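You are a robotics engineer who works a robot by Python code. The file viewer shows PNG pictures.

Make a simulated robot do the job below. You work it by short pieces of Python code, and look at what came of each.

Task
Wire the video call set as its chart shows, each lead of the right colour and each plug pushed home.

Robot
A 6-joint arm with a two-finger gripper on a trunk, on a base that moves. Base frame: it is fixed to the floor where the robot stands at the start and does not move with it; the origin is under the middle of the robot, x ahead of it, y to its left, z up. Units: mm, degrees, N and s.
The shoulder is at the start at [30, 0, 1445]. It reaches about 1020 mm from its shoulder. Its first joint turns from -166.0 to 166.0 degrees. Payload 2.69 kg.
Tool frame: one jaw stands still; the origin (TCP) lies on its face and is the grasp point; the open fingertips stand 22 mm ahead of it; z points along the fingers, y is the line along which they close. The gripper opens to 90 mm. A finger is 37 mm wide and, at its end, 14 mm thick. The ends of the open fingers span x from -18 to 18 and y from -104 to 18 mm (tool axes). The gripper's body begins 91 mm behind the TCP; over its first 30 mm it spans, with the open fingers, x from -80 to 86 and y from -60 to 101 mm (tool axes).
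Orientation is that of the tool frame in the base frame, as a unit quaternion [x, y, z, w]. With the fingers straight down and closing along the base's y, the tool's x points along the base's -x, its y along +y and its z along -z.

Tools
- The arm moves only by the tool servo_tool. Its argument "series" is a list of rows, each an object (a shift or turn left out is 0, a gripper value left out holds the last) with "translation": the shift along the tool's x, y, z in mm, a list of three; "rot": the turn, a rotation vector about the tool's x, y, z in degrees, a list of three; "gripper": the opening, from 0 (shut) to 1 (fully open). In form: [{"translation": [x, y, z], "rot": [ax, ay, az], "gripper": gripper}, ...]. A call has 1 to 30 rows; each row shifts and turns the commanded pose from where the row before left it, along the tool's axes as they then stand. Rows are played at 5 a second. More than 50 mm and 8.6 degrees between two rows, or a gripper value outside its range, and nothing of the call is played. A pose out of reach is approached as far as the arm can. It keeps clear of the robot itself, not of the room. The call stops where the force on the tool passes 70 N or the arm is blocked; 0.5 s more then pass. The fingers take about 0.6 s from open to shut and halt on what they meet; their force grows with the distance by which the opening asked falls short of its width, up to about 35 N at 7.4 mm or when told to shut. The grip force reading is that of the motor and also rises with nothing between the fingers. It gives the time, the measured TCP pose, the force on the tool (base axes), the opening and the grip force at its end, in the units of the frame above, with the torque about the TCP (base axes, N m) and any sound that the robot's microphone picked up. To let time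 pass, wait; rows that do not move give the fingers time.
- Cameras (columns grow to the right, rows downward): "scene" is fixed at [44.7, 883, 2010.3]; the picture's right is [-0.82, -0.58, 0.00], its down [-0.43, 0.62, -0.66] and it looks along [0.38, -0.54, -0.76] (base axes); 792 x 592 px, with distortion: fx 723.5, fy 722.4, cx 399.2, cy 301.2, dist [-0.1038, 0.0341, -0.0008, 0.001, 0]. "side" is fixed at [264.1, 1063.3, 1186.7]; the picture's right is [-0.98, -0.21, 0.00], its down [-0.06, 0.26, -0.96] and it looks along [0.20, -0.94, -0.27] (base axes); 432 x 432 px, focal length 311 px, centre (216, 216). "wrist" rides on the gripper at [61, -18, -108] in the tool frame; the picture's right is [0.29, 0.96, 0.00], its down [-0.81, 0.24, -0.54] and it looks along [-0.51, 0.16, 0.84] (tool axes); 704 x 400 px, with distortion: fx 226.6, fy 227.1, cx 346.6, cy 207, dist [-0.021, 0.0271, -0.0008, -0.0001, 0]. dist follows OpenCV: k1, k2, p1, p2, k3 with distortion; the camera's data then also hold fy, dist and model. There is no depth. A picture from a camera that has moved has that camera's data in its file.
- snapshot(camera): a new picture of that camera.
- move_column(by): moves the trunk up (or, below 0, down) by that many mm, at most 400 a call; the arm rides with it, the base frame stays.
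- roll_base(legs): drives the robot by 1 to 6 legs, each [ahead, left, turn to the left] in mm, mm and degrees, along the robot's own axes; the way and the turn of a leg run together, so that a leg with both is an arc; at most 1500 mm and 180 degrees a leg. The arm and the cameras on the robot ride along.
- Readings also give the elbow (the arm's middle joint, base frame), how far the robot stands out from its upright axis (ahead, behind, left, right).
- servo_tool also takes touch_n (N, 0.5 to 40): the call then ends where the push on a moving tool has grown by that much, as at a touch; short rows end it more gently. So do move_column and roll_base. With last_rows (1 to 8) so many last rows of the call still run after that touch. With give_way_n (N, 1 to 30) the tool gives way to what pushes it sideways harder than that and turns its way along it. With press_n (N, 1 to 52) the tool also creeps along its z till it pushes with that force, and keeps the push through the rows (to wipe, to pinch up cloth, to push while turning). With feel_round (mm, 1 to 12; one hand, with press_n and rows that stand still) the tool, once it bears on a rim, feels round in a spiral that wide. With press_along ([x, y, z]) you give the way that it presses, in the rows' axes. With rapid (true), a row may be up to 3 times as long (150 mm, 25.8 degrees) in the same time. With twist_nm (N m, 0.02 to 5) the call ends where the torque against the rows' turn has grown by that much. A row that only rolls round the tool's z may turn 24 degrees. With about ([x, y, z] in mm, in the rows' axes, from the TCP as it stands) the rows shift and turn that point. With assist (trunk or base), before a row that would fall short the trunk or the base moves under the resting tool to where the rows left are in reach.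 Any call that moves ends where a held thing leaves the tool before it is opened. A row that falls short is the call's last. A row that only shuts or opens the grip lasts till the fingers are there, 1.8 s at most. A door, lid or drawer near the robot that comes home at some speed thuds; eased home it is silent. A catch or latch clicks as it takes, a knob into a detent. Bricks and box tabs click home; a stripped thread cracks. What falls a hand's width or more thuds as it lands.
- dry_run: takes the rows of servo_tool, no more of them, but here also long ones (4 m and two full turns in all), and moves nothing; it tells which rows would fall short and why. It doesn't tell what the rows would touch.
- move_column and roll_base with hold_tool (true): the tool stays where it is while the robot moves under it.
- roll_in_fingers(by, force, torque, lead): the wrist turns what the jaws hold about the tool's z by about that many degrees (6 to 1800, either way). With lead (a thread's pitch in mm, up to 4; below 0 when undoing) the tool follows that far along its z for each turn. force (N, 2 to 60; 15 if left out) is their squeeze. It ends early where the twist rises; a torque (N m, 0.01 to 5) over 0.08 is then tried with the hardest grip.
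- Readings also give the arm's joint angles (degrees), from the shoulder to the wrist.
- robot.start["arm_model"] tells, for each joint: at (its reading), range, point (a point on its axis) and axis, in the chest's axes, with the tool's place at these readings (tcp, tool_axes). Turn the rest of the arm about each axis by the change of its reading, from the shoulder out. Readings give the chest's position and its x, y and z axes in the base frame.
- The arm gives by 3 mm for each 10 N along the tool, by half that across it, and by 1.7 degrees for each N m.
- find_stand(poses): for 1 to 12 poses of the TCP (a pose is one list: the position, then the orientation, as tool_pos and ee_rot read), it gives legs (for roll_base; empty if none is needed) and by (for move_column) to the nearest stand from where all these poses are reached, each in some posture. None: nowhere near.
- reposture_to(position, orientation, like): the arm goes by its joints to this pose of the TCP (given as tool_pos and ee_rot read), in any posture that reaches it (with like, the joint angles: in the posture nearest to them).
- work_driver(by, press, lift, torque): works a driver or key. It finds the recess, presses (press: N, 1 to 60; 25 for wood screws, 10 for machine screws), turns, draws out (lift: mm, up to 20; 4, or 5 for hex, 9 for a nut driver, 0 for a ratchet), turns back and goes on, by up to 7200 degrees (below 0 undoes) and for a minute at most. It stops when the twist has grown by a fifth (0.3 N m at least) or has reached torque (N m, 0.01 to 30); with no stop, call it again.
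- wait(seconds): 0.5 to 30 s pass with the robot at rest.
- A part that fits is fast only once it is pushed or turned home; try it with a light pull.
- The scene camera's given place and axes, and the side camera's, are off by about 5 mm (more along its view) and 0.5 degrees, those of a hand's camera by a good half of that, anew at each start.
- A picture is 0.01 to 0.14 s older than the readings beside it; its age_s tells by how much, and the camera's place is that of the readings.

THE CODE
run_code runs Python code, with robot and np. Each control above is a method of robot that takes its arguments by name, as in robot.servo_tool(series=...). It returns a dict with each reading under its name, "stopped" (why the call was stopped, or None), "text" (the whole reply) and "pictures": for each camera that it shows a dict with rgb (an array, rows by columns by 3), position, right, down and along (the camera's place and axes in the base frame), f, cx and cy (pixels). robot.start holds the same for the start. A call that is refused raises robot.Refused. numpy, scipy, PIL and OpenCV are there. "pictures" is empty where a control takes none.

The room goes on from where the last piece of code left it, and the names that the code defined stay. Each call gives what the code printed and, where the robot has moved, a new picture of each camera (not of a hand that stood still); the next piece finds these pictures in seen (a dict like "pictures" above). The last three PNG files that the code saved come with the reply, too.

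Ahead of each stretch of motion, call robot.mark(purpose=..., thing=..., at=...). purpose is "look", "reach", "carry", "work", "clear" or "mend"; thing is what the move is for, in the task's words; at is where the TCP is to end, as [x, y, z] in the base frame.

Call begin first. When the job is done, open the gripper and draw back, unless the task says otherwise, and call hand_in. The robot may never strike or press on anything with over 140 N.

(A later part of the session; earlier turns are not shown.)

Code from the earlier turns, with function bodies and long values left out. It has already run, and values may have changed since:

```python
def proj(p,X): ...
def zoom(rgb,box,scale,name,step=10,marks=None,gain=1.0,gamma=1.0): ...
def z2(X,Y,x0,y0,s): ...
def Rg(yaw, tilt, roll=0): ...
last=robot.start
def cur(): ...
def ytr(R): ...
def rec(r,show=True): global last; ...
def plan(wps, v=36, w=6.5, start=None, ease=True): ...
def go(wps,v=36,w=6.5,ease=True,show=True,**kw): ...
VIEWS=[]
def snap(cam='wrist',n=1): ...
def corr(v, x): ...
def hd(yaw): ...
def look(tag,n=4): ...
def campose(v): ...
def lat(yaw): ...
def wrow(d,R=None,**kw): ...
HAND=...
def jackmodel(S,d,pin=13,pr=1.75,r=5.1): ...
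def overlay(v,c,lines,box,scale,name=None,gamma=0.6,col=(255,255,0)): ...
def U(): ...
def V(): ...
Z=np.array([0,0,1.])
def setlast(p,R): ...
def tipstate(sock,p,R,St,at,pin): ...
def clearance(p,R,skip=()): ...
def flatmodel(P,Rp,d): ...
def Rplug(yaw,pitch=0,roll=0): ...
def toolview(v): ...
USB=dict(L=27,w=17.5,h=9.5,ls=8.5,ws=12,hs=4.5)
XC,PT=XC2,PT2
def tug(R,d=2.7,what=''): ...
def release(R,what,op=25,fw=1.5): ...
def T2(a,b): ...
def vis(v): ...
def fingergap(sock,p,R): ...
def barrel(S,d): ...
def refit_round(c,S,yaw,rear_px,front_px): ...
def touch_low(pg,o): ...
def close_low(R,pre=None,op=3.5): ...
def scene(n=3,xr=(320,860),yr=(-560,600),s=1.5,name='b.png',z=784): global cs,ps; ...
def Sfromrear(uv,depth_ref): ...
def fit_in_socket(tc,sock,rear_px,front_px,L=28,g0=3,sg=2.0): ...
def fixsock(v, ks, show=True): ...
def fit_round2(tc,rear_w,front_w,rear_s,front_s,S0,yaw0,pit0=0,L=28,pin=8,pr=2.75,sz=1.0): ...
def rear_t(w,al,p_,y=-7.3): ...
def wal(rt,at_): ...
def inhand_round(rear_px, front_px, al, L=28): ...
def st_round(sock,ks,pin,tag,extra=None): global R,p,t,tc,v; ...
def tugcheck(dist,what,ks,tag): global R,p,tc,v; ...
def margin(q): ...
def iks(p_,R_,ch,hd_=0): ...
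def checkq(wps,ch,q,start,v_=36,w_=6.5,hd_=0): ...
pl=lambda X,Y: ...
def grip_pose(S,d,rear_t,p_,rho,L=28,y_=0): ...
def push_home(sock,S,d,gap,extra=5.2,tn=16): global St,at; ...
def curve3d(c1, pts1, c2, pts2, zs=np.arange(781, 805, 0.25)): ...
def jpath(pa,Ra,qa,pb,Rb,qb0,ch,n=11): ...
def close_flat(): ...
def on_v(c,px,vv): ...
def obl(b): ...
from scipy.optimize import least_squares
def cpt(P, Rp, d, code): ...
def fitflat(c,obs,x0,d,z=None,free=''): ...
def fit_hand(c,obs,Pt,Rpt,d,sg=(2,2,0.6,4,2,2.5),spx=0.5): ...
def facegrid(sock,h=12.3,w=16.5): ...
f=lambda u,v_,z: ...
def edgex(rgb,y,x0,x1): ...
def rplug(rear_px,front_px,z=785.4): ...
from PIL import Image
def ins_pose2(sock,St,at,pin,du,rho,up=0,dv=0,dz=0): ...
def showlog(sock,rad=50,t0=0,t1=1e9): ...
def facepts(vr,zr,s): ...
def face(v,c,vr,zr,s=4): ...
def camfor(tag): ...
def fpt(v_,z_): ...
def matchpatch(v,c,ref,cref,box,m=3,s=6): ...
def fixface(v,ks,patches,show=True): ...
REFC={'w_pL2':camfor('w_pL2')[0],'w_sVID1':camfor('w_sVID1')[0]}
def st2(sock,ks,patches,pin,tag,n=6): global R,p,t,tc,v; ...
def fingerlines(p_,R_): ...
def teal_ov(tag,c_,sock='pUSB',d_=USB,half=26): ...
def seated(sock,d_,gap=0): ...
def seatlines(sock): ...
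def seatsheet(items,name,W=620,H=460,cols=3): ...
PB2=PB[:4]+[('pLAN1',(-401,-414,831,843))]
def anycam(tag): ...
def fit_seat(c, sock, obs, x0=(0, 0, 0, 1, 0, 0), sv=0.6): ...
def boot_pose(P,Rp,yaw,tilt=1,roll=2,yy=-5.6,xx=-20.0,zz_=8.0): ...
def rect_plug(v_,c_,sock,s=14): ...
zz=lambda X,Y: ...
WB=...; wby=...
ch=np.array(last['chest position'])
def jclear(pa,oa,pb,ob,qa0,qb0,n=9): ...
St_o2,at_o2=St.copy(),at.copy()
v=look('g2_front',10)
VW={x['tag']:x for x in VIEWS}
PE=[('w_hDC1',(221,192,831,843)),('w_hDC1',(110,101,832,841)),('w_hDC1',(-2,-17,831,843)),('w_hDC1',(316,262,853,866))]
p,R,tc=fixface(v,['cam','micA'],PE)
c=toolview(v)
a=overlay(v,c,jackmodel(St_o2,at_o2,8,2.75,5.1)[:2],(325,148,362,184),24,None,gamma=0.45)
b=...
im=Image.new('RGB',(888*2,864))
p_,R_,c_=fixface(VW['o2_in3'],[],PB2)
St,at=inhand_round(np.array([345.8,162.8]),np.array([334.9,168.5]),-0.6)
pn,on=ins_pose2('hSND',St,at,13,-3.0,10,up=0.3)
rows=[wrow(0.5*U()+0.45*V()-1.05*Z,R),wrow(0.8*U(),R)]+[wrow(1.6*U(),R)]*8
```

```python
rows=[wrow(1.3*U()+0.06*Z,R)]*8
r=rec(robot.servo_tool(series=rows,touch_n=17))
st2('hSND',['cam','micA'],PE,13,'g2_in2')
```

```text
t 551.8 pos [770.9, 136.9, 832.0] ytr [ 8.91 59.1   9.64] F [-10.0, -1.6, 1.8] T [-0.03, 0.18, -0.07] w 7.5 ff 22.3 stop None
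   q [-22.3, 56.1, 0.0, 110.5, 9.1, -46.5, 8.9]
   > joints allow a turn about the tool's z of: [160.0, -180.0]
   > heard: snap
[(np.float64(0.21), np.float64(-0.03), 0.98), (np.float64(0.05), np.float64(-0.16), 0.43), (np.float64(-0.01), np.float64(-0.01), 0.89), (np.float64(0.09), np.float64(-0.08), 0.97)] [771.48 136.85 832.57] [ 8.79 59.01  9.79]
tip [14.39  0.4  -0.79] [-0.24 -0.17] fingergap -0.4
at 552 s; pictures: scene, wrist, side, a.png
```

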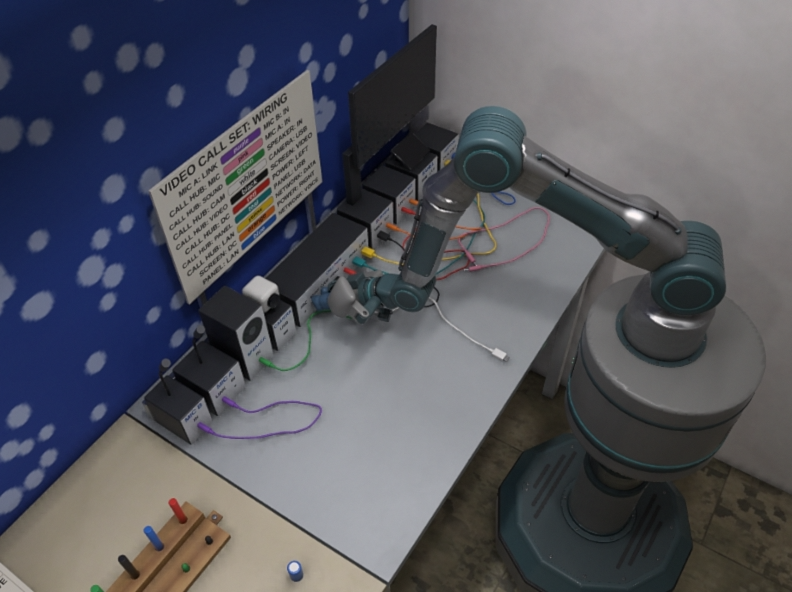

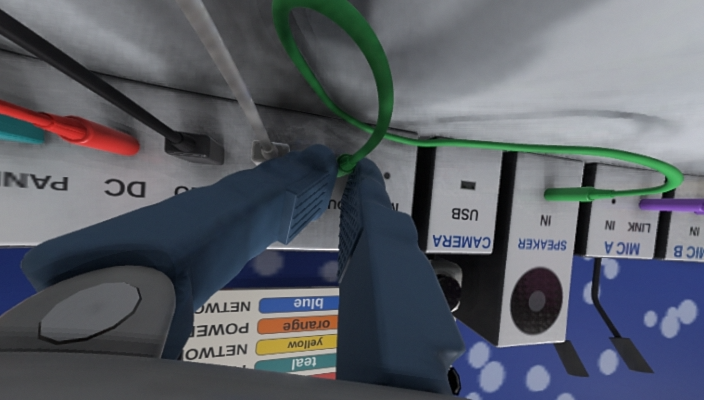

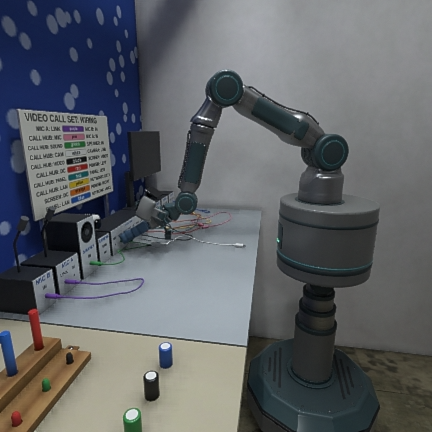

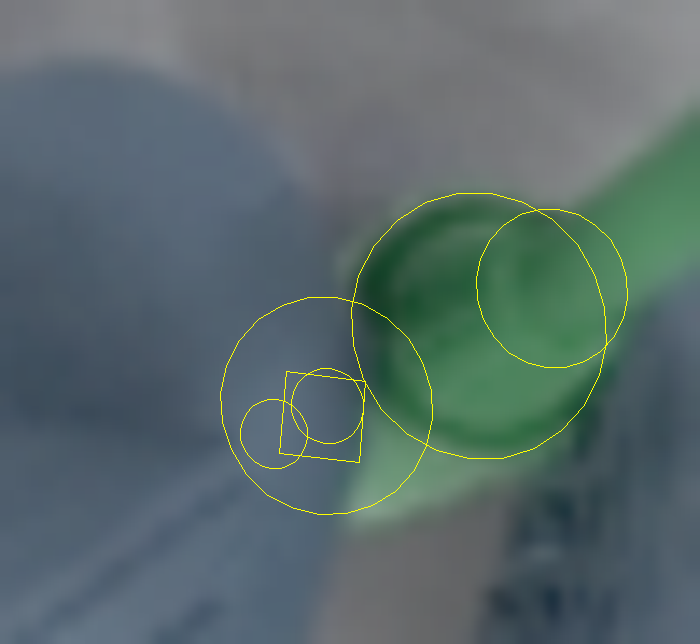

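```python
p_home=p.copy()
r=rec(robot.servo_tool(series=[wrow(1.0*U()-0.2*V(),R),wrow(1.0*U()+0.2*Z,R),{}]))
v=look('g2_in3',6); p,R,tc=fixface(v,['cam','micA'],PE,False); setlast(p,R); print('advanced',round((p-p_home)@U(),2)); p_home=p.copy()
f0=-r['wrist_force'][0]
r=tug(R,min((f0+2.5)/2.5,7.5),'green plug in CALL HUB: SOUND')
v=look('g2_tug',8); p,R,tc=fixface(v,['cam','micA'],PE,False); setlast(p,R); print('hand moved by',round((p-p_home)@U(),2),r['mean force'])
seatsheet([(v,tc,k) for k in ('hCAM','hVID','hDC','hPAN','spk','link')],'a.png')
```

```text
t 552.5 pos [771.0, 136.9, 832.0] ytr [ 8.89 58.94  9.65] F [-13.9, -2.1, 2.3] T [-0.01, 0.21, -0.05] w 7.5 ff 22.3 stop None
   q [-22.3, 56.1, 0.0, 110.4, 9.0, -46.2, 8.9]
   > joints allow a turn about the tool's z of: [160.0, -180.0]
advanced -0.04
t 553.6 pos [772.1, 136.2, 834.2] ytr [ 8.89 59.36  9.78] F [1.3, 0.7, -1.3] T [0.04, -0.01, 0.02] w 7.5 ff 22.5 stop None
   q [-22.3, 55.9, 0.0, 111.0, 9.0, -47.3, 9.0]
   > mean force: [0.66, 0.49, -1.38]
   > joints allow a turn about the tool's z of: [160.0, -180.0]
hand moved by -0.05 [0.66, 0.49, -1.38]
at 554 s; pictures: scene, wrist, side, a.png
```

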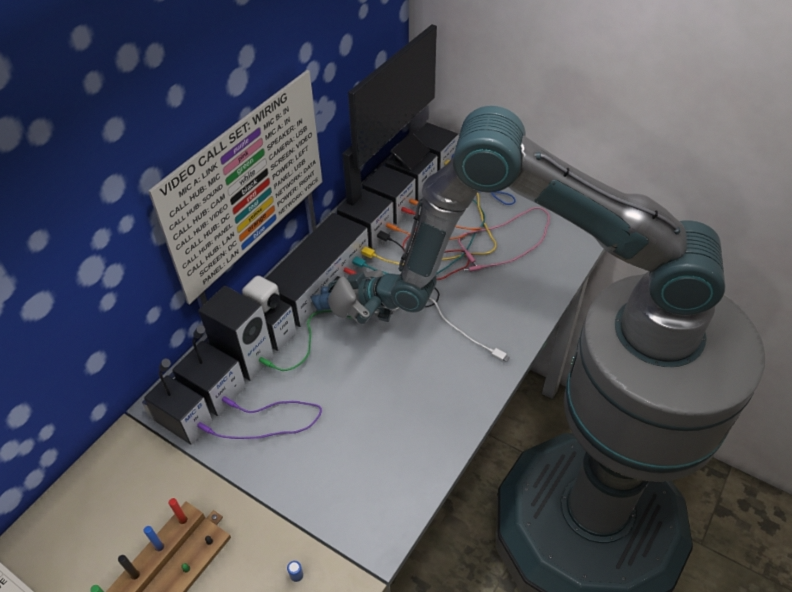

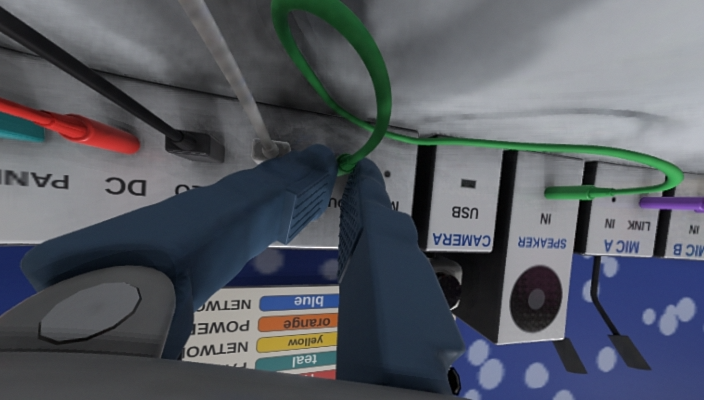

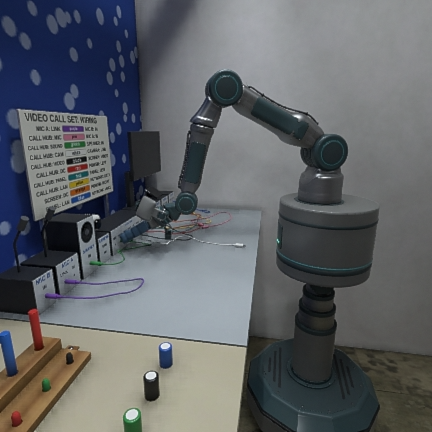

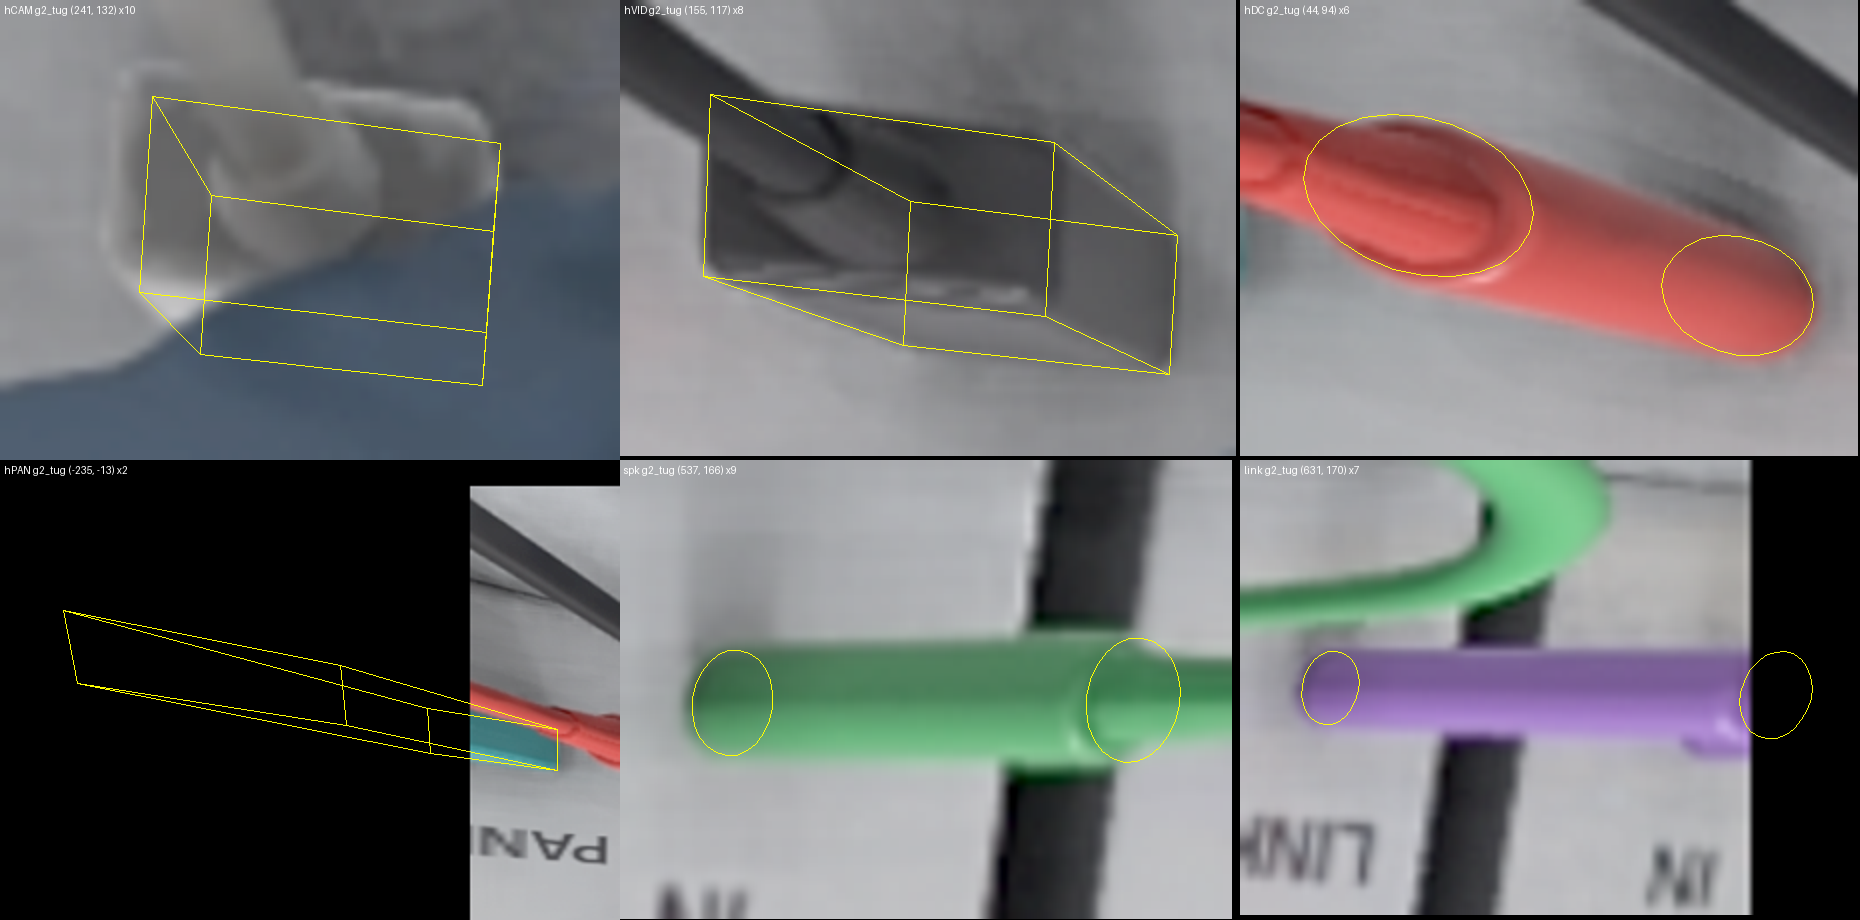

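```python
r=rec(robot.servo_tool(series=[wrow(-1.2*U(),R),{},{}]))
v=look('g2_tug2',8); p,R,tc=fixface(v,['cam','micA'],PE,False); setlast(p,R); print('hand moved by',round((p-p_home)@U(),2),r['mean force'])
VW={x['tag']:x for x in VIEWS}
cs_={'g2_front':fixface(VW['g2_front'],['cam','micA'],PE,False)[2],'w_hDC1':REFC['w_hDC1'],'hPAN1':REFC['hPAN1'],'w_hCAM6':anycam('w_hCAM6'),'w_hDC4':anycam('w_hDC4')}
seatsheet([(v,tc,'hCAM')]+[(VW[k],x,'hCAM') for k,x in cs_.items()],'a.png')
```

```text
t 554.3 pos [772.0, 136.3, 834.4] ytr [ 8.91 59.62  9.76] F [4.8, 0.7, -1.4] T [0.03, -0.04, 0.04] w 7.5 ff 23.0 stop None
   q [-22.4, 55.9, 0.0, 111.1, 9.1, -47.6, 9.0]
   > mean force: [4.87, 0.19, -1.9]
   > joints allow a turn about the tool's z of: [160.0, -180.0]
hand moved by -0.16 [4.87, 0.19, -1.9]
w_hCAM6 ['cam', 'spk']
w_hDC4 ['hSND', 'hMIC', 'cam', 'hLAN']
at 554 s; pictures: scene, wrist, side, a.png
```

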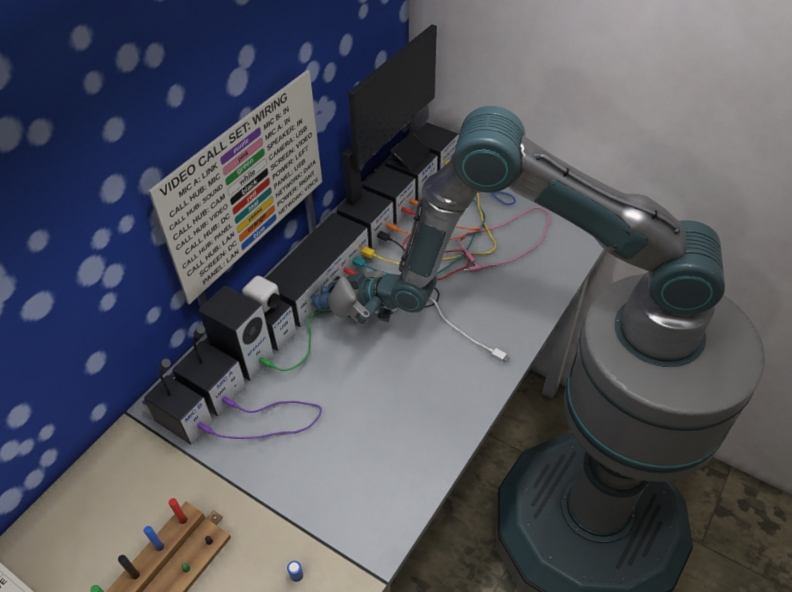

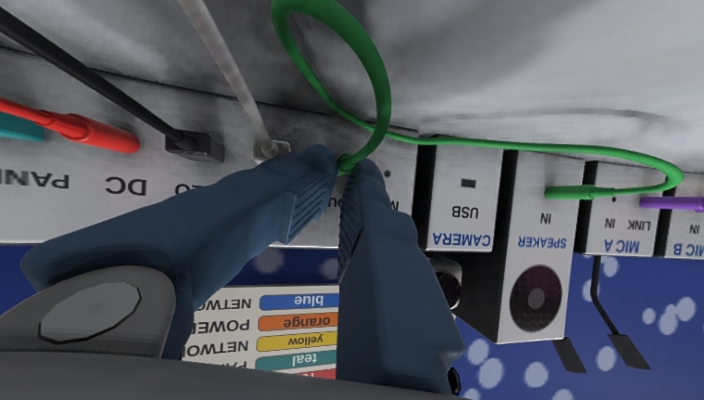

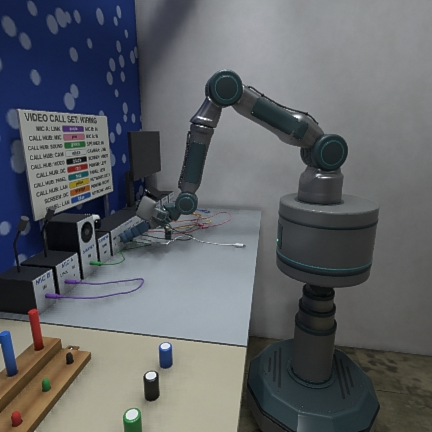

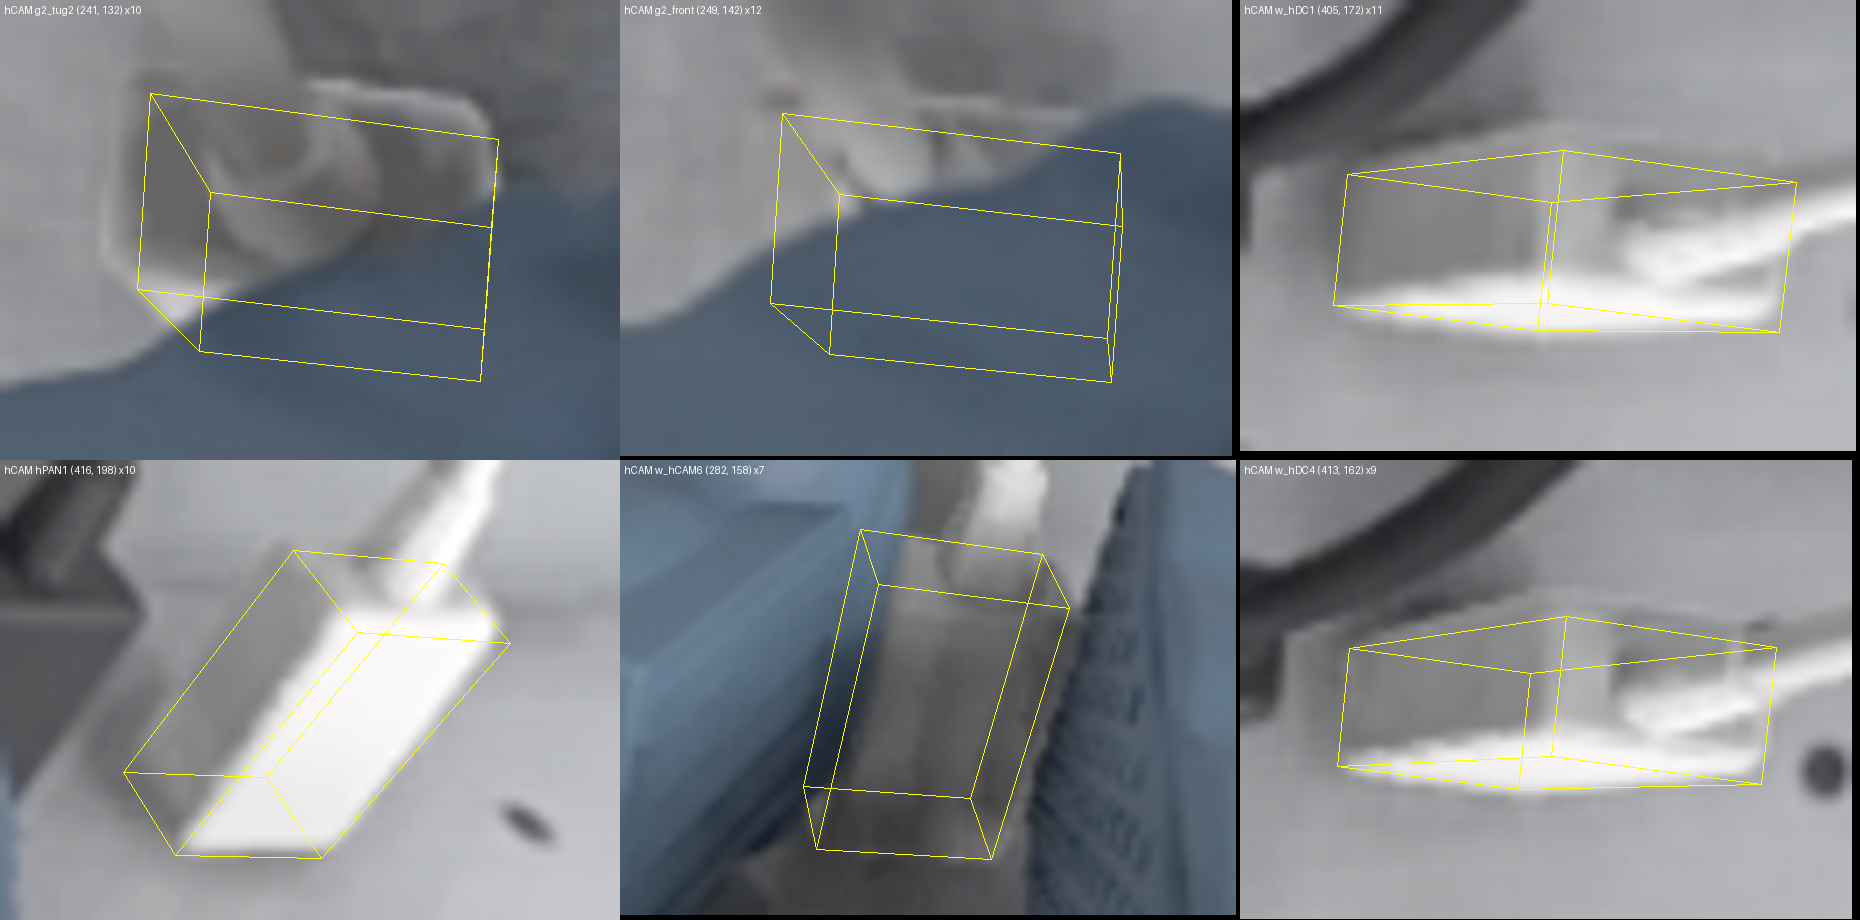

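```python
def flat_low(P,pyaw,hyaw,th=58.5,rho=7,al=0.5,gap=2.5,zt=780.3):
    # fixed pad beside the plug's left flank; al as for the round plugs
    R_=Rg(hyaw,th,rho); h=hd(hyaw); l=lat(hyaw)
    alF=-18.5*np.cos(np.radians(th))+22*np.sin(np.radians(th))
    pts=[np.r_[P[:2],0]+s*hd(pyaw)+8.25*lat(pyaw) for s in (0,alF-al+6)]
    ymax=max((x-np.r_[P[:2],0])@l for x in pts)
    Fp=np.r_[P[:2],0]+(alF-al)*h+(ymax+gap+9.5*np.tan(np.radians(rho)))*l; Fp[2]=zt
    return Fp-R_@np.array(HAND['F+']),R_
WBw=WB+np.array([0.5,5.0,0])   # where the wrist camera is expected to put it
o=(164,58.5,7); pg,Rl=flat_low(WBw,wby,164); print(pg,Rl.T@(WBw-pg),clearance(pg,Rl))
w=[(p+[-10,1,28],(9,58,10)),([690,110,880],(35,57,10),27),([560,45,880],(100,57,9)),(pg+[15,-8,46],(154,58,7)),(pg+[0,0,18],o)]
_=checkq(w,ch,np.array(last['joint angles']),(p,R),42,8)
print([j['range'] for j in robot.start['arm_model']['joints']] if 'joints' in robot.start['arm_model'] else robot.start['arm_model'])
```

```text
[411.6    6.22 807.37] [ 17.36 -14.78  11.23] [(np.float64(12.3), 'cam', 'table'), (np.float64(19.5), 'finger', 'table'), (np.float64(46.9), 'body', 'table')]
0 [766. 138. 853.   9.  59.  10.] [-23.  53.   0. 112.  10. -45.   9.] 0.0 (np.float64(40.4), 'finger', 'boxes')
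1 [740. 133. 872.  14.  57.  10.] [-21.  49.   0. 118.   2. -45.  11.] 0.0 (np.float64(64.0), 'finger', 'boxes')
2 [721. 125. 877.  21.  57.  10.] [-18.  47.   0. 121. -11. -47.  14.] 0.0 (np.float64(75.2), 'finger', 'boxes')
3 [704. 117. 879.  29.  57.  10.] [-14.  46.   0. 123. -24. -48.  17.] 0.0 (np.float64(83.7), 'finger', 'boxes')
4 [687. 109. 880.  36.  57.  10.] [-10.  46.   0. 125. -36. -50.  18.] 0.0 (np.float64(87.1), 'cam', 'table')
5 [670. 101. 880.  44.  57.  10.] [ -7.  46.   0. 125. -48. -51.  20.] 0.0 (np.float64(87.1), 'cam', 'table')
6 [655.  93. 880.  51.  57.  10.] [ -4.  46.   0. 124. -60. -52.  22.] 0.0 (np.float64(87.1), 'cam', 'table')
7 [640.  86. 880.  59.  57.  10.] [ -1.  46.   0. 123. -71. -53.  24.] 0.0 (np.float64(87.2), 'cam', 'table')
8 [626.  78. 880.  66.  57.  10.] [  1.  47.   0. 121. -82. -55.  26.] 0.0 (np.float64(87.2), 'cam', 'table')
9 [612.  70. 880.  74.  57.  10.] [  3.  47.   0. 119. -92. -57.  27.] 0.0 (np.float64(87.3), 'cam', 'table')
10 [598.  63. 880.  81.  57.   9.] [   4.   48.    0.  117. -101.  -59.   29.] 0.0 (np.float64(87.4), 'cam', 'table')
11 [584.  56. 880.  89.  57.   9.] [   5.   49.    0.  115. -109.  -62.   30.] 0.0 (np.float64(87.5), 'cam', 'table')
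12 [568.  49. 880.  96.  57.   9.] [   5.   49.    0.  113. -117.  -64.   30.] 0.0 (np.float64(87.6), 'cam', 'table')
13 [552.  41. 880. 104.  57.   9.] [   5.   50.    0.  111. -123.  -67.   29.] 0.0 (np.float64(87.5), 'cam', 'table')
14 [533.  33. 879. 111.  57.   9.] [   5.   50.    0.  110. -130.  -69.   28.] 0.0 (np.float64(86.6), 'cam', 'table')
15 [513.  25. 877. 119.  57.   8.] [   4.   51.    0.  110. -136.  -71.   26.] 0.0 (np.float64(84.5), 'cam', 'table')
16 [493.  16. 874. 126.  57.   8.] [   4.   51.    0.  110. -141.  -72.   23.] 0.0 (np.float64(81.3), 'cam', 'table')
17 [473.   9. 870. 134.  57.   8.] [   2.   51.    0.  110. -146.  -73.   21.] 0.0 (np.float64(77.1), 'cam', 'table')
18 [454.   3. 865. 141.  58.   7.] [   1.   52.    0.  111. -151.  -73.   19.] 0.0 (np.float64(71.6), 'cam', 'table')
19 [437.  -1. 858. 149.  58.   7.] [  -1.   53.    0.  111. -155.  -73.   16.] 0.0 (np.float64(65.0), 'cam', 'table')
20 [423.  -1. 850. 156.  58.   7.] [  -4.   54.    0.  111. -159.  -73.   15.] 0.0 (np.float64(55.9), 'cam', 'table')
21 [415.   4. 833. 162.  58.   7.] [  -7.   56.    0.  110. -161.  -72.   13.] 0.0 (np.float64(38.1), 'cam', 'table')
22 [412.   6. 825. 164.  58.   7.] [  -8.   57.    0.  109. -162.  -72.   13.] 0.0 (np.float64(30.3), 'cam', 'table')
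{'at': [-83.37, 42.44, 0.0, 119.57, 0.03, 17.89, 83.34], 'range': [[-164.0, 164.0], [-84.0, 118.0], [0.0, 0.0], [2.0, 147.0], [-164.0, 164.0], [-115.0, 115.0], [-172.0, 172.0]], 'point': [[29.1, -3.5, -172.4], [29.0, -4.0, 0.7], [38.4, 77.4, 90.7], [63.7, 296.1, 274.2], [72.4, 370.5, 172.7], [81.7, 449.3, -69.3], [81.7, 449.6, -139.3]], 'axis': [[0.0007, 0.0027, -1.0], [-0.9933, 0.1154, -0.0004], [0.0, 0.0, 0.0], [-0.9933, 0.1154, -0.0004], [0.0363, 0.3094, -0.9503], [-0.9933, 0.1159, -0.0002], [0.0008, 0.0045, -1.0]], 'slides': [False, False, False, False, False, False, False], 'tcp': [81.8, 450.4, -307.3], 'tool_axes': [[-1.0, 0.0, -0.0008], [0.0, 1.0, 0.0045], [0.0008, 0.0045, -1.0]]}
at 554 s; pictures: none, as the robot has not moved
```

```python
o=(163.3,58.5,7); pg,Rl=flat_low(WBw,wby,163.3,al=2.0)
setlast(p,R); r=release(R,'green plug in CALL HUB: SOUND',op=13,fw=1.9)
v=look('g2_rel',8); p,R,tc=fixface(v,['cam','micA'],PE,False); setlast(p,R)
seatsheet([(v,tc,'hSND'),(v,tc,'hCAM')],'b.png',cols=2)
robot.mark(purpose='reach',thing='white lead, loose plug',at=pg.tolist())
w=[(p+[-10,1.5,28],(9,58,10)),([720,125,877],(21,57,10)),([660,95,880],(48,57,10),27),([560,45,880],(100,57,9)),(pg+[15,-8,46],(153,58,7)),(pg+[0,0,18],o)]
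r=go(w,42,8)
v=look('wb_pre',8); c=corr(v,XC)
uv=proj(c,WBw).astype(int); box=(uv[0]-45,uv[1]-35,uv[0]+45,uv[1]+45); print(box)
overlay(v,c,flatmodel(WBw,Rplug(wby),USB)[:12],box,11,'a.png',gamma=1.2)
```

```text
t 555.0 pos [772.0, 137.6, 833.3] ytr [ 9.17 59.64  9.74] F [-1.7, 2.0, -0.2] T [-0.01, 0.04, -0.04] w 12.5 ff 0.1 stop None
   q [-22.4, 56.0, 0.0, 111.1, 9.1, -47.5, 8.9]
   > joints allow a turn about the tool's z of: [160.0, -180.0]
t 560.0 pos [416.1, 3.3, 827.0] ytr [163.64  58.69   7.13] F [-0.9, -0.2, -0.8] T [0.03, 0.02, 0.02] w 26.8 ff 0.1 stop None
   q [-7.1, 56.8, 0.0, 108.9, -162.9, -72.3, 13.1]
   > joints allow a turn about the tool's z of: [160.0, -180.0]
   rows 23 err [ 3.13 -2.78  1.63] [0.34 0.19 0.13]
(np.int64(286), np.int64(82), np.int64(376), np.int64(162))
at 560 s; pictures: scene, wrist, side, b.png, a.png
```

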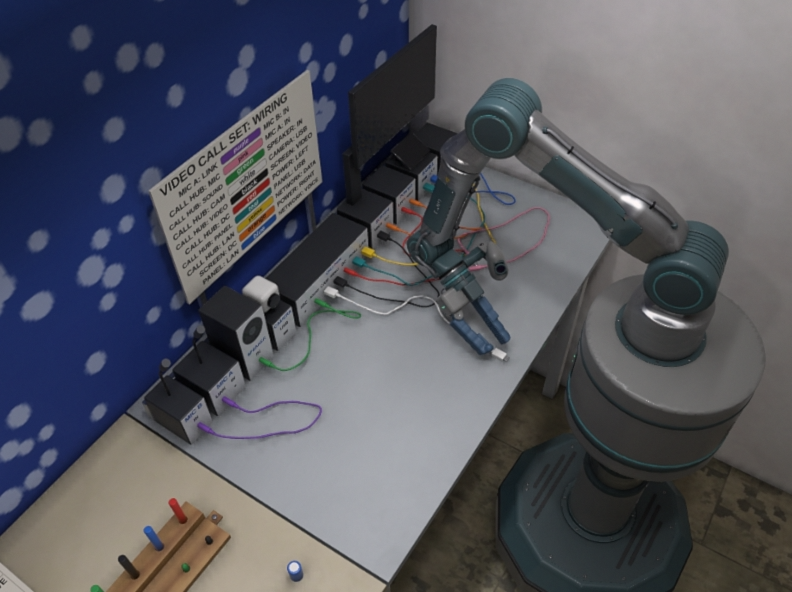

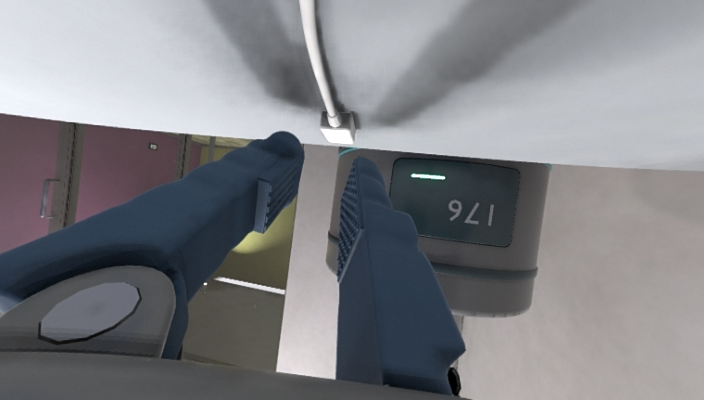

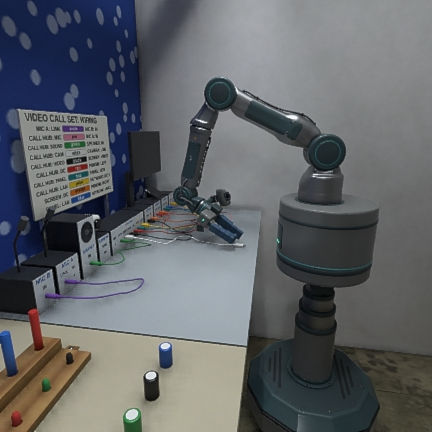

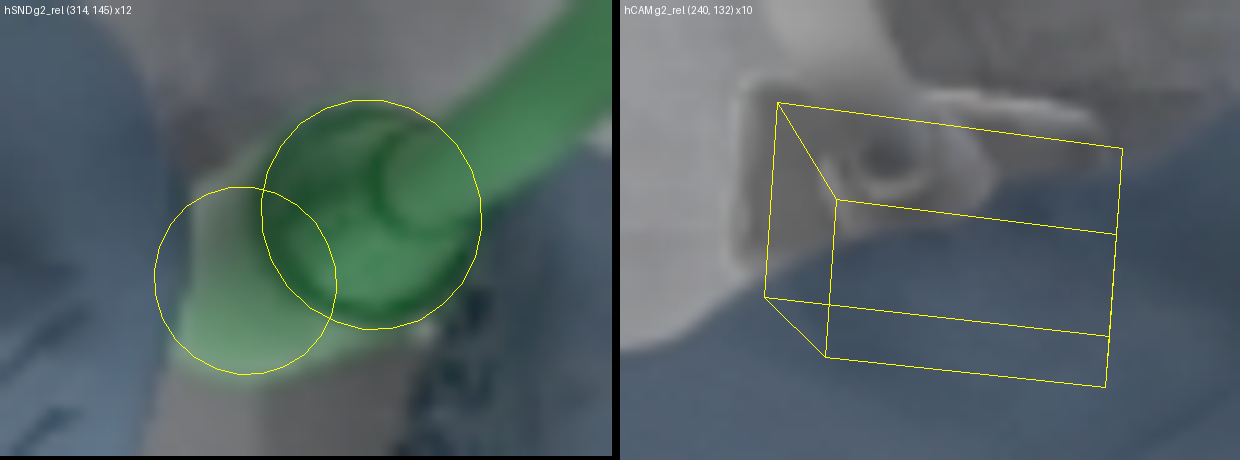

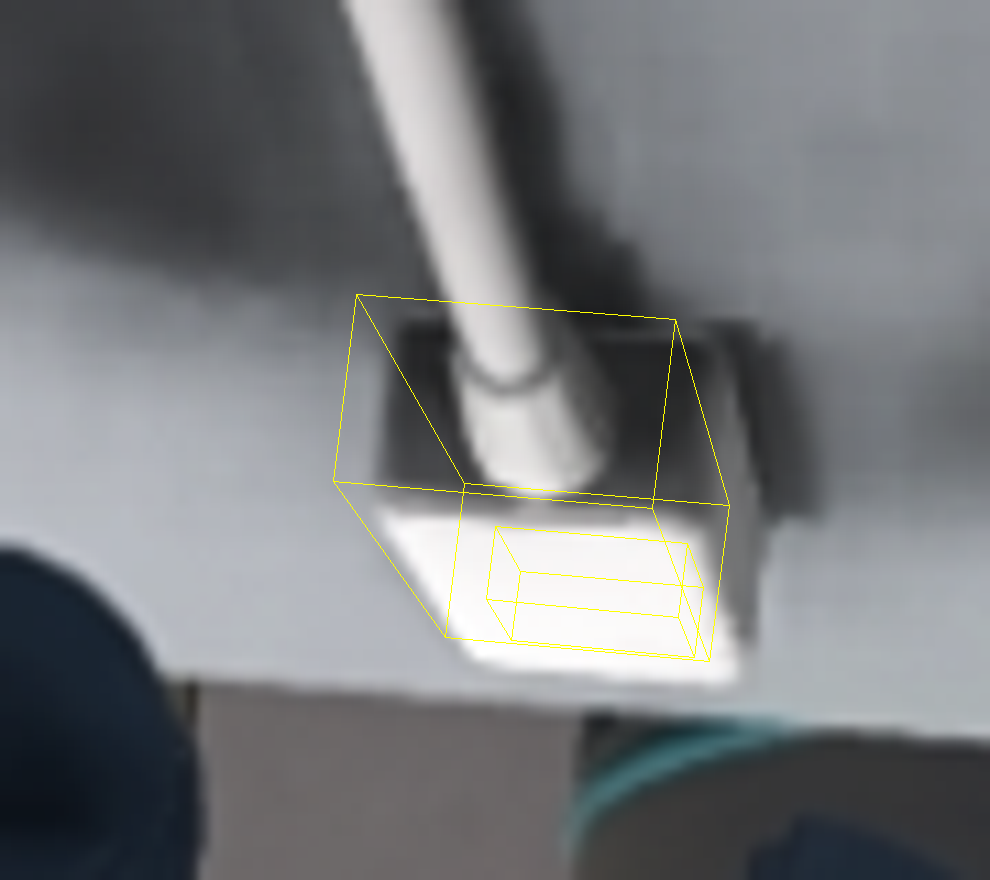

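```python
zz=lambda X,Y: np.array(z2(X,Y,286,82,11))
obs=[(('b',0,-1,-1),zz(396,316)),(('b',0,1,-1),zz(720,340)),(('b',0,-1,1),zz(374,502)),(('b',0,1,1),zz(700,526)),(('b',1,-1,1),zz(468,661)),(('b',1,1,1),zz(744,686))]
def f(x):
    P=np.array([WB[0]+x[3],x[0],x[1]]); return np.r_[np.ravel([proj(c,cpt(P,Rplug(x[2]),USB,cd_))-px for cd_,px in obs])/0.5,x[3]/1.5]
s=least_squares(f,[WBw[1],785,wby,0]); print(s.x.round(2),s.fun.round(1))
Pw=np.array([WB[0]+s.x[3],s.x[0],s.x[1]]); yw=s.x[2]; pc,Rc=campose(v); print(pc,ytr(Rc),Rc.T@(Pw-pc))
rr,ps=snap('scene',8); ps['tag']='scene'; cs=corr(ps,XC); rr,psd=snap('side',10); psd['tag']='side'; cd=corr(psd,XC)
sh=np.r_[0,WB[1]-Pw[1],785.05-Pw[2]]; print(sh)
a=overlay(ps,cs,fingerlines(pc+sh,Rc)+flatmodel(WB,Rplug(wby),USB)[:12],(475,322,520,367),16,None,gamma=0.9)
b=overlay(psd,cd,fingerlines(pc+sh,Rc)+flatmodel(WB,Rplug(wby),USB)[:12],(222,222,252,252),24,None,gamma=0.9)
im=Image.new('RGB',(1440,720)); im.paste(a,(0,0)); im.paste(b,(720,0)); im.save('a.png')
```

```text
[ 15.5  786.29 178.45   1.36] [ 0.2 -0.3  0.2  0.3 -0.1  0.2 -0.5  1.2  1.  -1.  -0.6 -0.8  0.9]
[415.13   3.04 827.77] [163.59  58.67   7.2 ] [ 32.14 -17.12  23.46]
[ 0.   -2.46 -1.24]
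at 560 s; pictures: a.png
```

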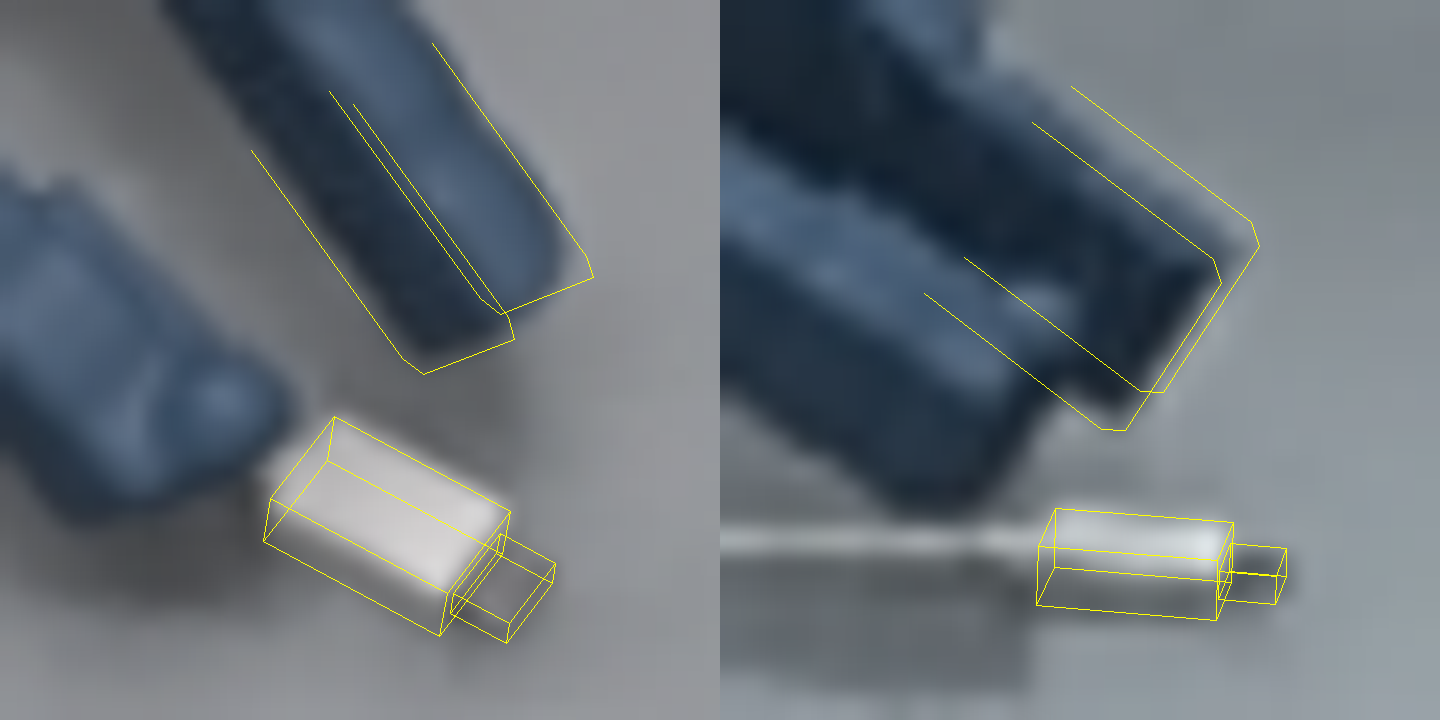

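```python
Pw=np.array([414.2,15.3,786.2]); o=(163.3,58.5,7); pg,Rl=flat_low(Pw,178.8,163.3,al=2.0,zt=781.4); print(pg,Rl.T@(Pw-pg))
setlast(pc,Rc)
robot.mark(purpose='reach',thing='white lead, loose plug',at=pg.tolist())
rows,Q=plan([(pg+[0,0,12],o),(pg+[0,0,5],o)],v=4,w=2,ease=False)
r=rec(robot.servo_tool(series=rows+[wrow([0,0,-1.3],Rg(*o))]*8,touch_n=4.5))
v=look('wb_low',6); c=toolview(v); p,R=campose(v); print(p,ytr(R))
zoom(v['rgb'],(270,115,390,200),9,'a.png')
```

```text
[412.73   3.43 808.47] [ 16.57 -14.42  12.5 ]
t 562.8 pos [413.8, 5.5, 805.2] ytr [163.31  58.59   7.03] F [-0.3, -0.1, 1.6] T [0.02, -0.01, -0.01] w 26.8 ff 0.0 stop stopped in row 11: the force on the tool changed by as much as was asked; the commanded pose now lies on the row's line, as far along as the tool got
   q [-7.1, 59.5, 0.0, 107.9, -162.5, -70.6, 12.5]
   > joints allow a turn about the tool's z of: [160.0, -180.0]
   > stopped in row 11: the force on the tool changed by as much as was asked; the commanded pose now lies on the row's line, as far along as the tool got
[413.78   5.13 805.97] [163.4   58.59   7.09]
at 563 s; pictures: scene, wrist, side, a.png
```

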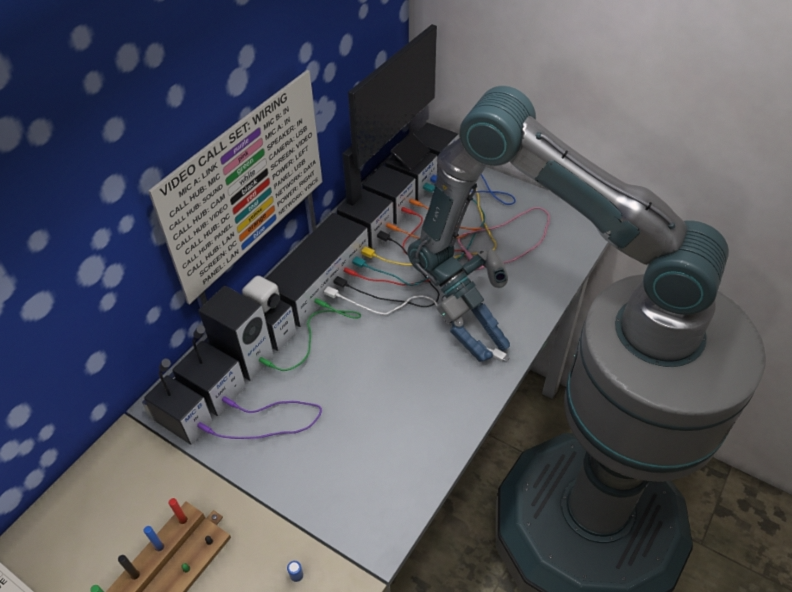

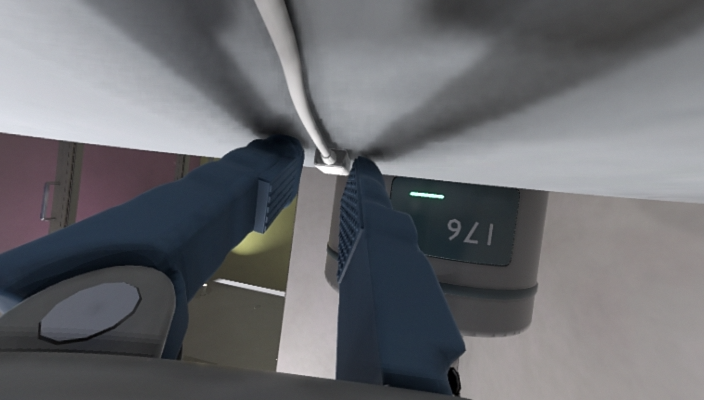

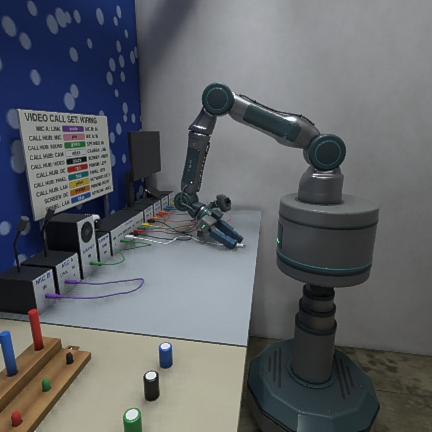

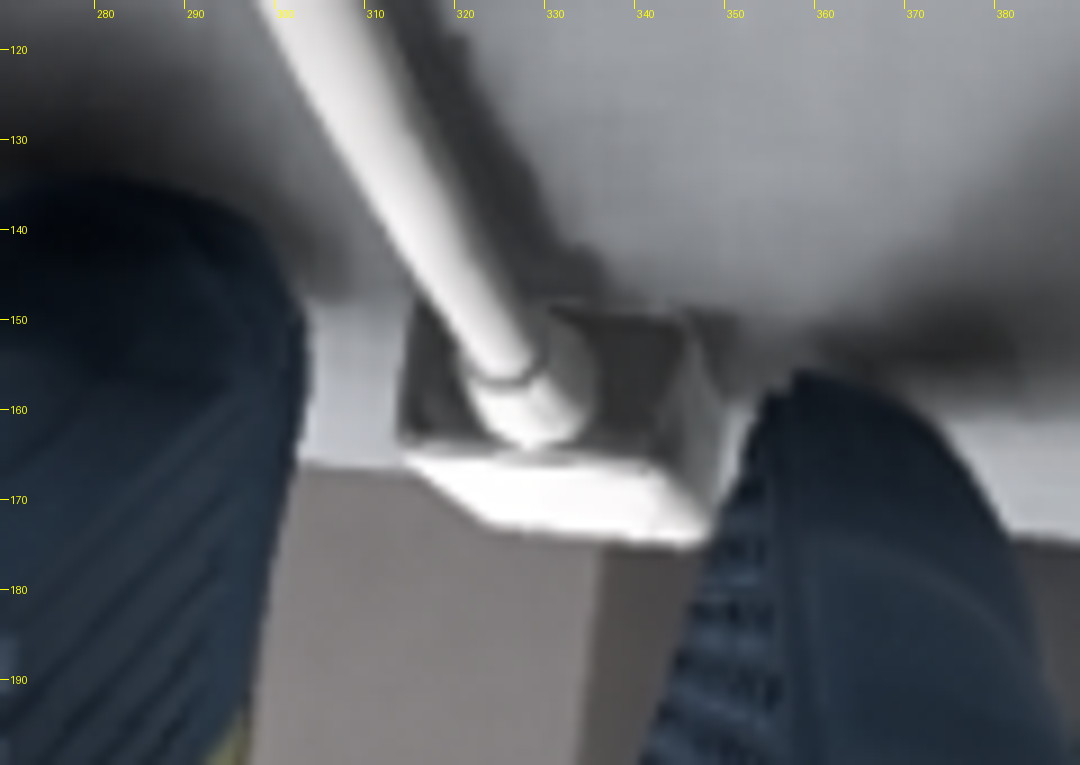

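```python
import inspect
print(cur())
```

```text
(array([413.8,   5.5, 805.2]), array([[ 0.47, -0.29, -0.84],
       [-0.25, -0.95,  0.18],
       [-0.85,  0.12, -0.52]]))
at 563 s; pictures: none, as the robot has not moved
```

```python
print(HAND); print(USB)
v=look('wb_low2',4)
print(v.keys())
from PIL import Image
Image.fromarray(np.clip(v['rgb'],0,255).astype(np.uint8)).resize((1408,800),Image.LANCZOS).save('a.png')
```

```text
{'F+': (18.5, 0, 22), 'F-': (-18.5, 0, 22), 'cam1': (86, -18, -119), 'cam1b': (83, -30, -119), 'cam2': (72, -30, -101), 'cam2b': (72, -6, -101), 'body': (24, -60, -91), 'body2': (24, -60, -125), 'wrist': (45, -50, -238), 'grey': (-3, 90, -118)}
{'L': 27, 'w': 16.5, 'h': 9.5, 'ls': 8.5, 'ws': 12, 'hs': 4.5}
dict_keys(['position', 'right', 'down', 'along', 'f', 'cx', 'cy', 'fy', 'dist', 'model', 'age_s', 'rgb', 'tool_pos', 'ee_rot', 'tag', 'width'])
at 563 s; pictures: a.png
```

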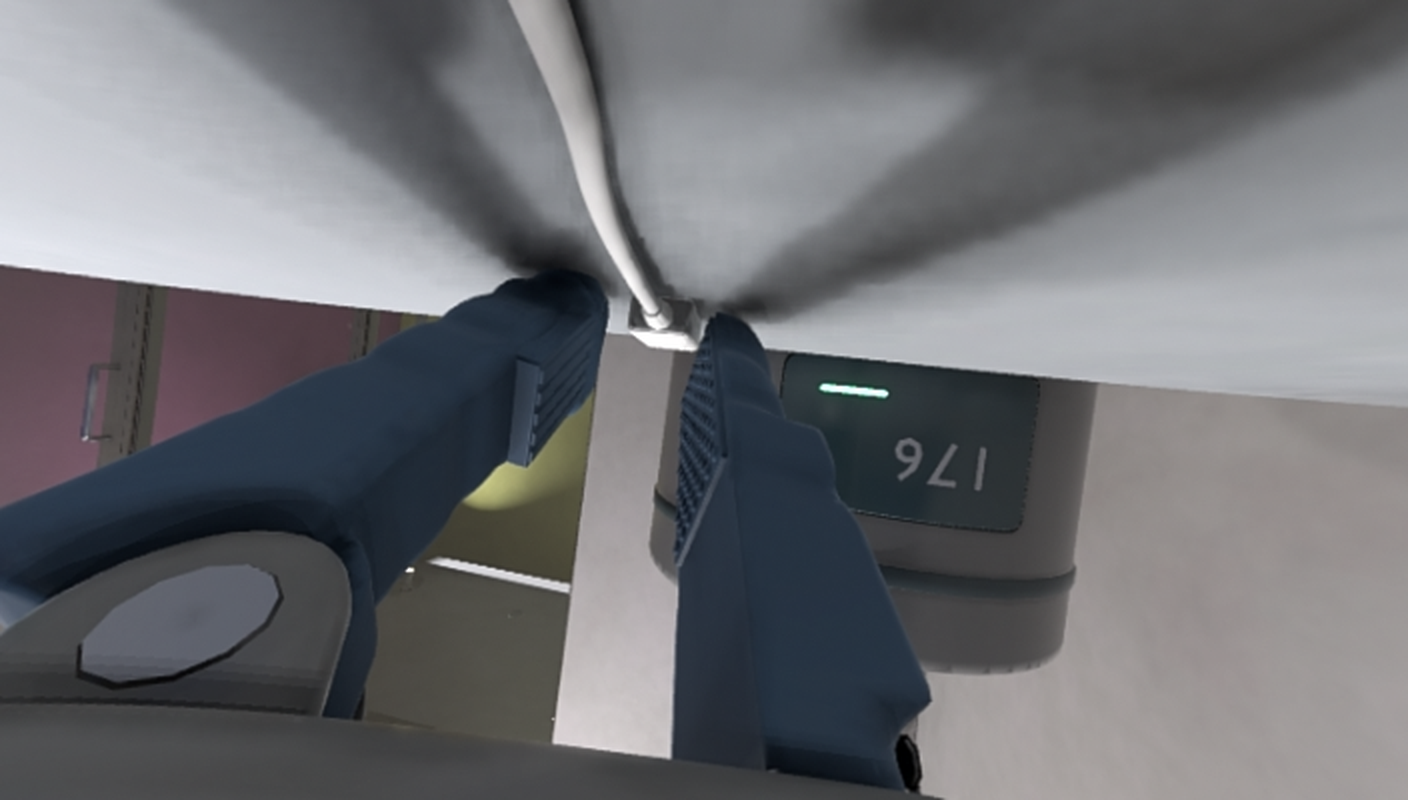

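```python
zoom(v['rgb'],(295,125,385,195),14,'a.png',gamma=1.0)
p,R=campose(v); print(p,ytr(R)); c=toolview(v)
print(Pw)
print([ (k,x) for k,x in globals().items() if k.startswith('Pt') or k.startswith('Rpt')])
```

```text
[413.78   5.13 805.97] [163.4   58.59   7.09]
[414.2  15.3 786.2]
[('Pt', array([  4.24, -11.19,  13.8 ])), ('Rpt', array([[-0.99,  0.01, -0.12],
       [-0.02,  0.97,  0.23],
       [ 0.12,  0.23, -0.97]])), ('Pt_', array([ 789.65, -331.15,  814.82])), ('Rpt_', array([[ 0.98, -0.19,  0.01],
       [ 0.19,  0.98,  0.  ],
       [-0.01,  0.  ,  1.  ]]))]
at 563 s; pictures: a.png
```

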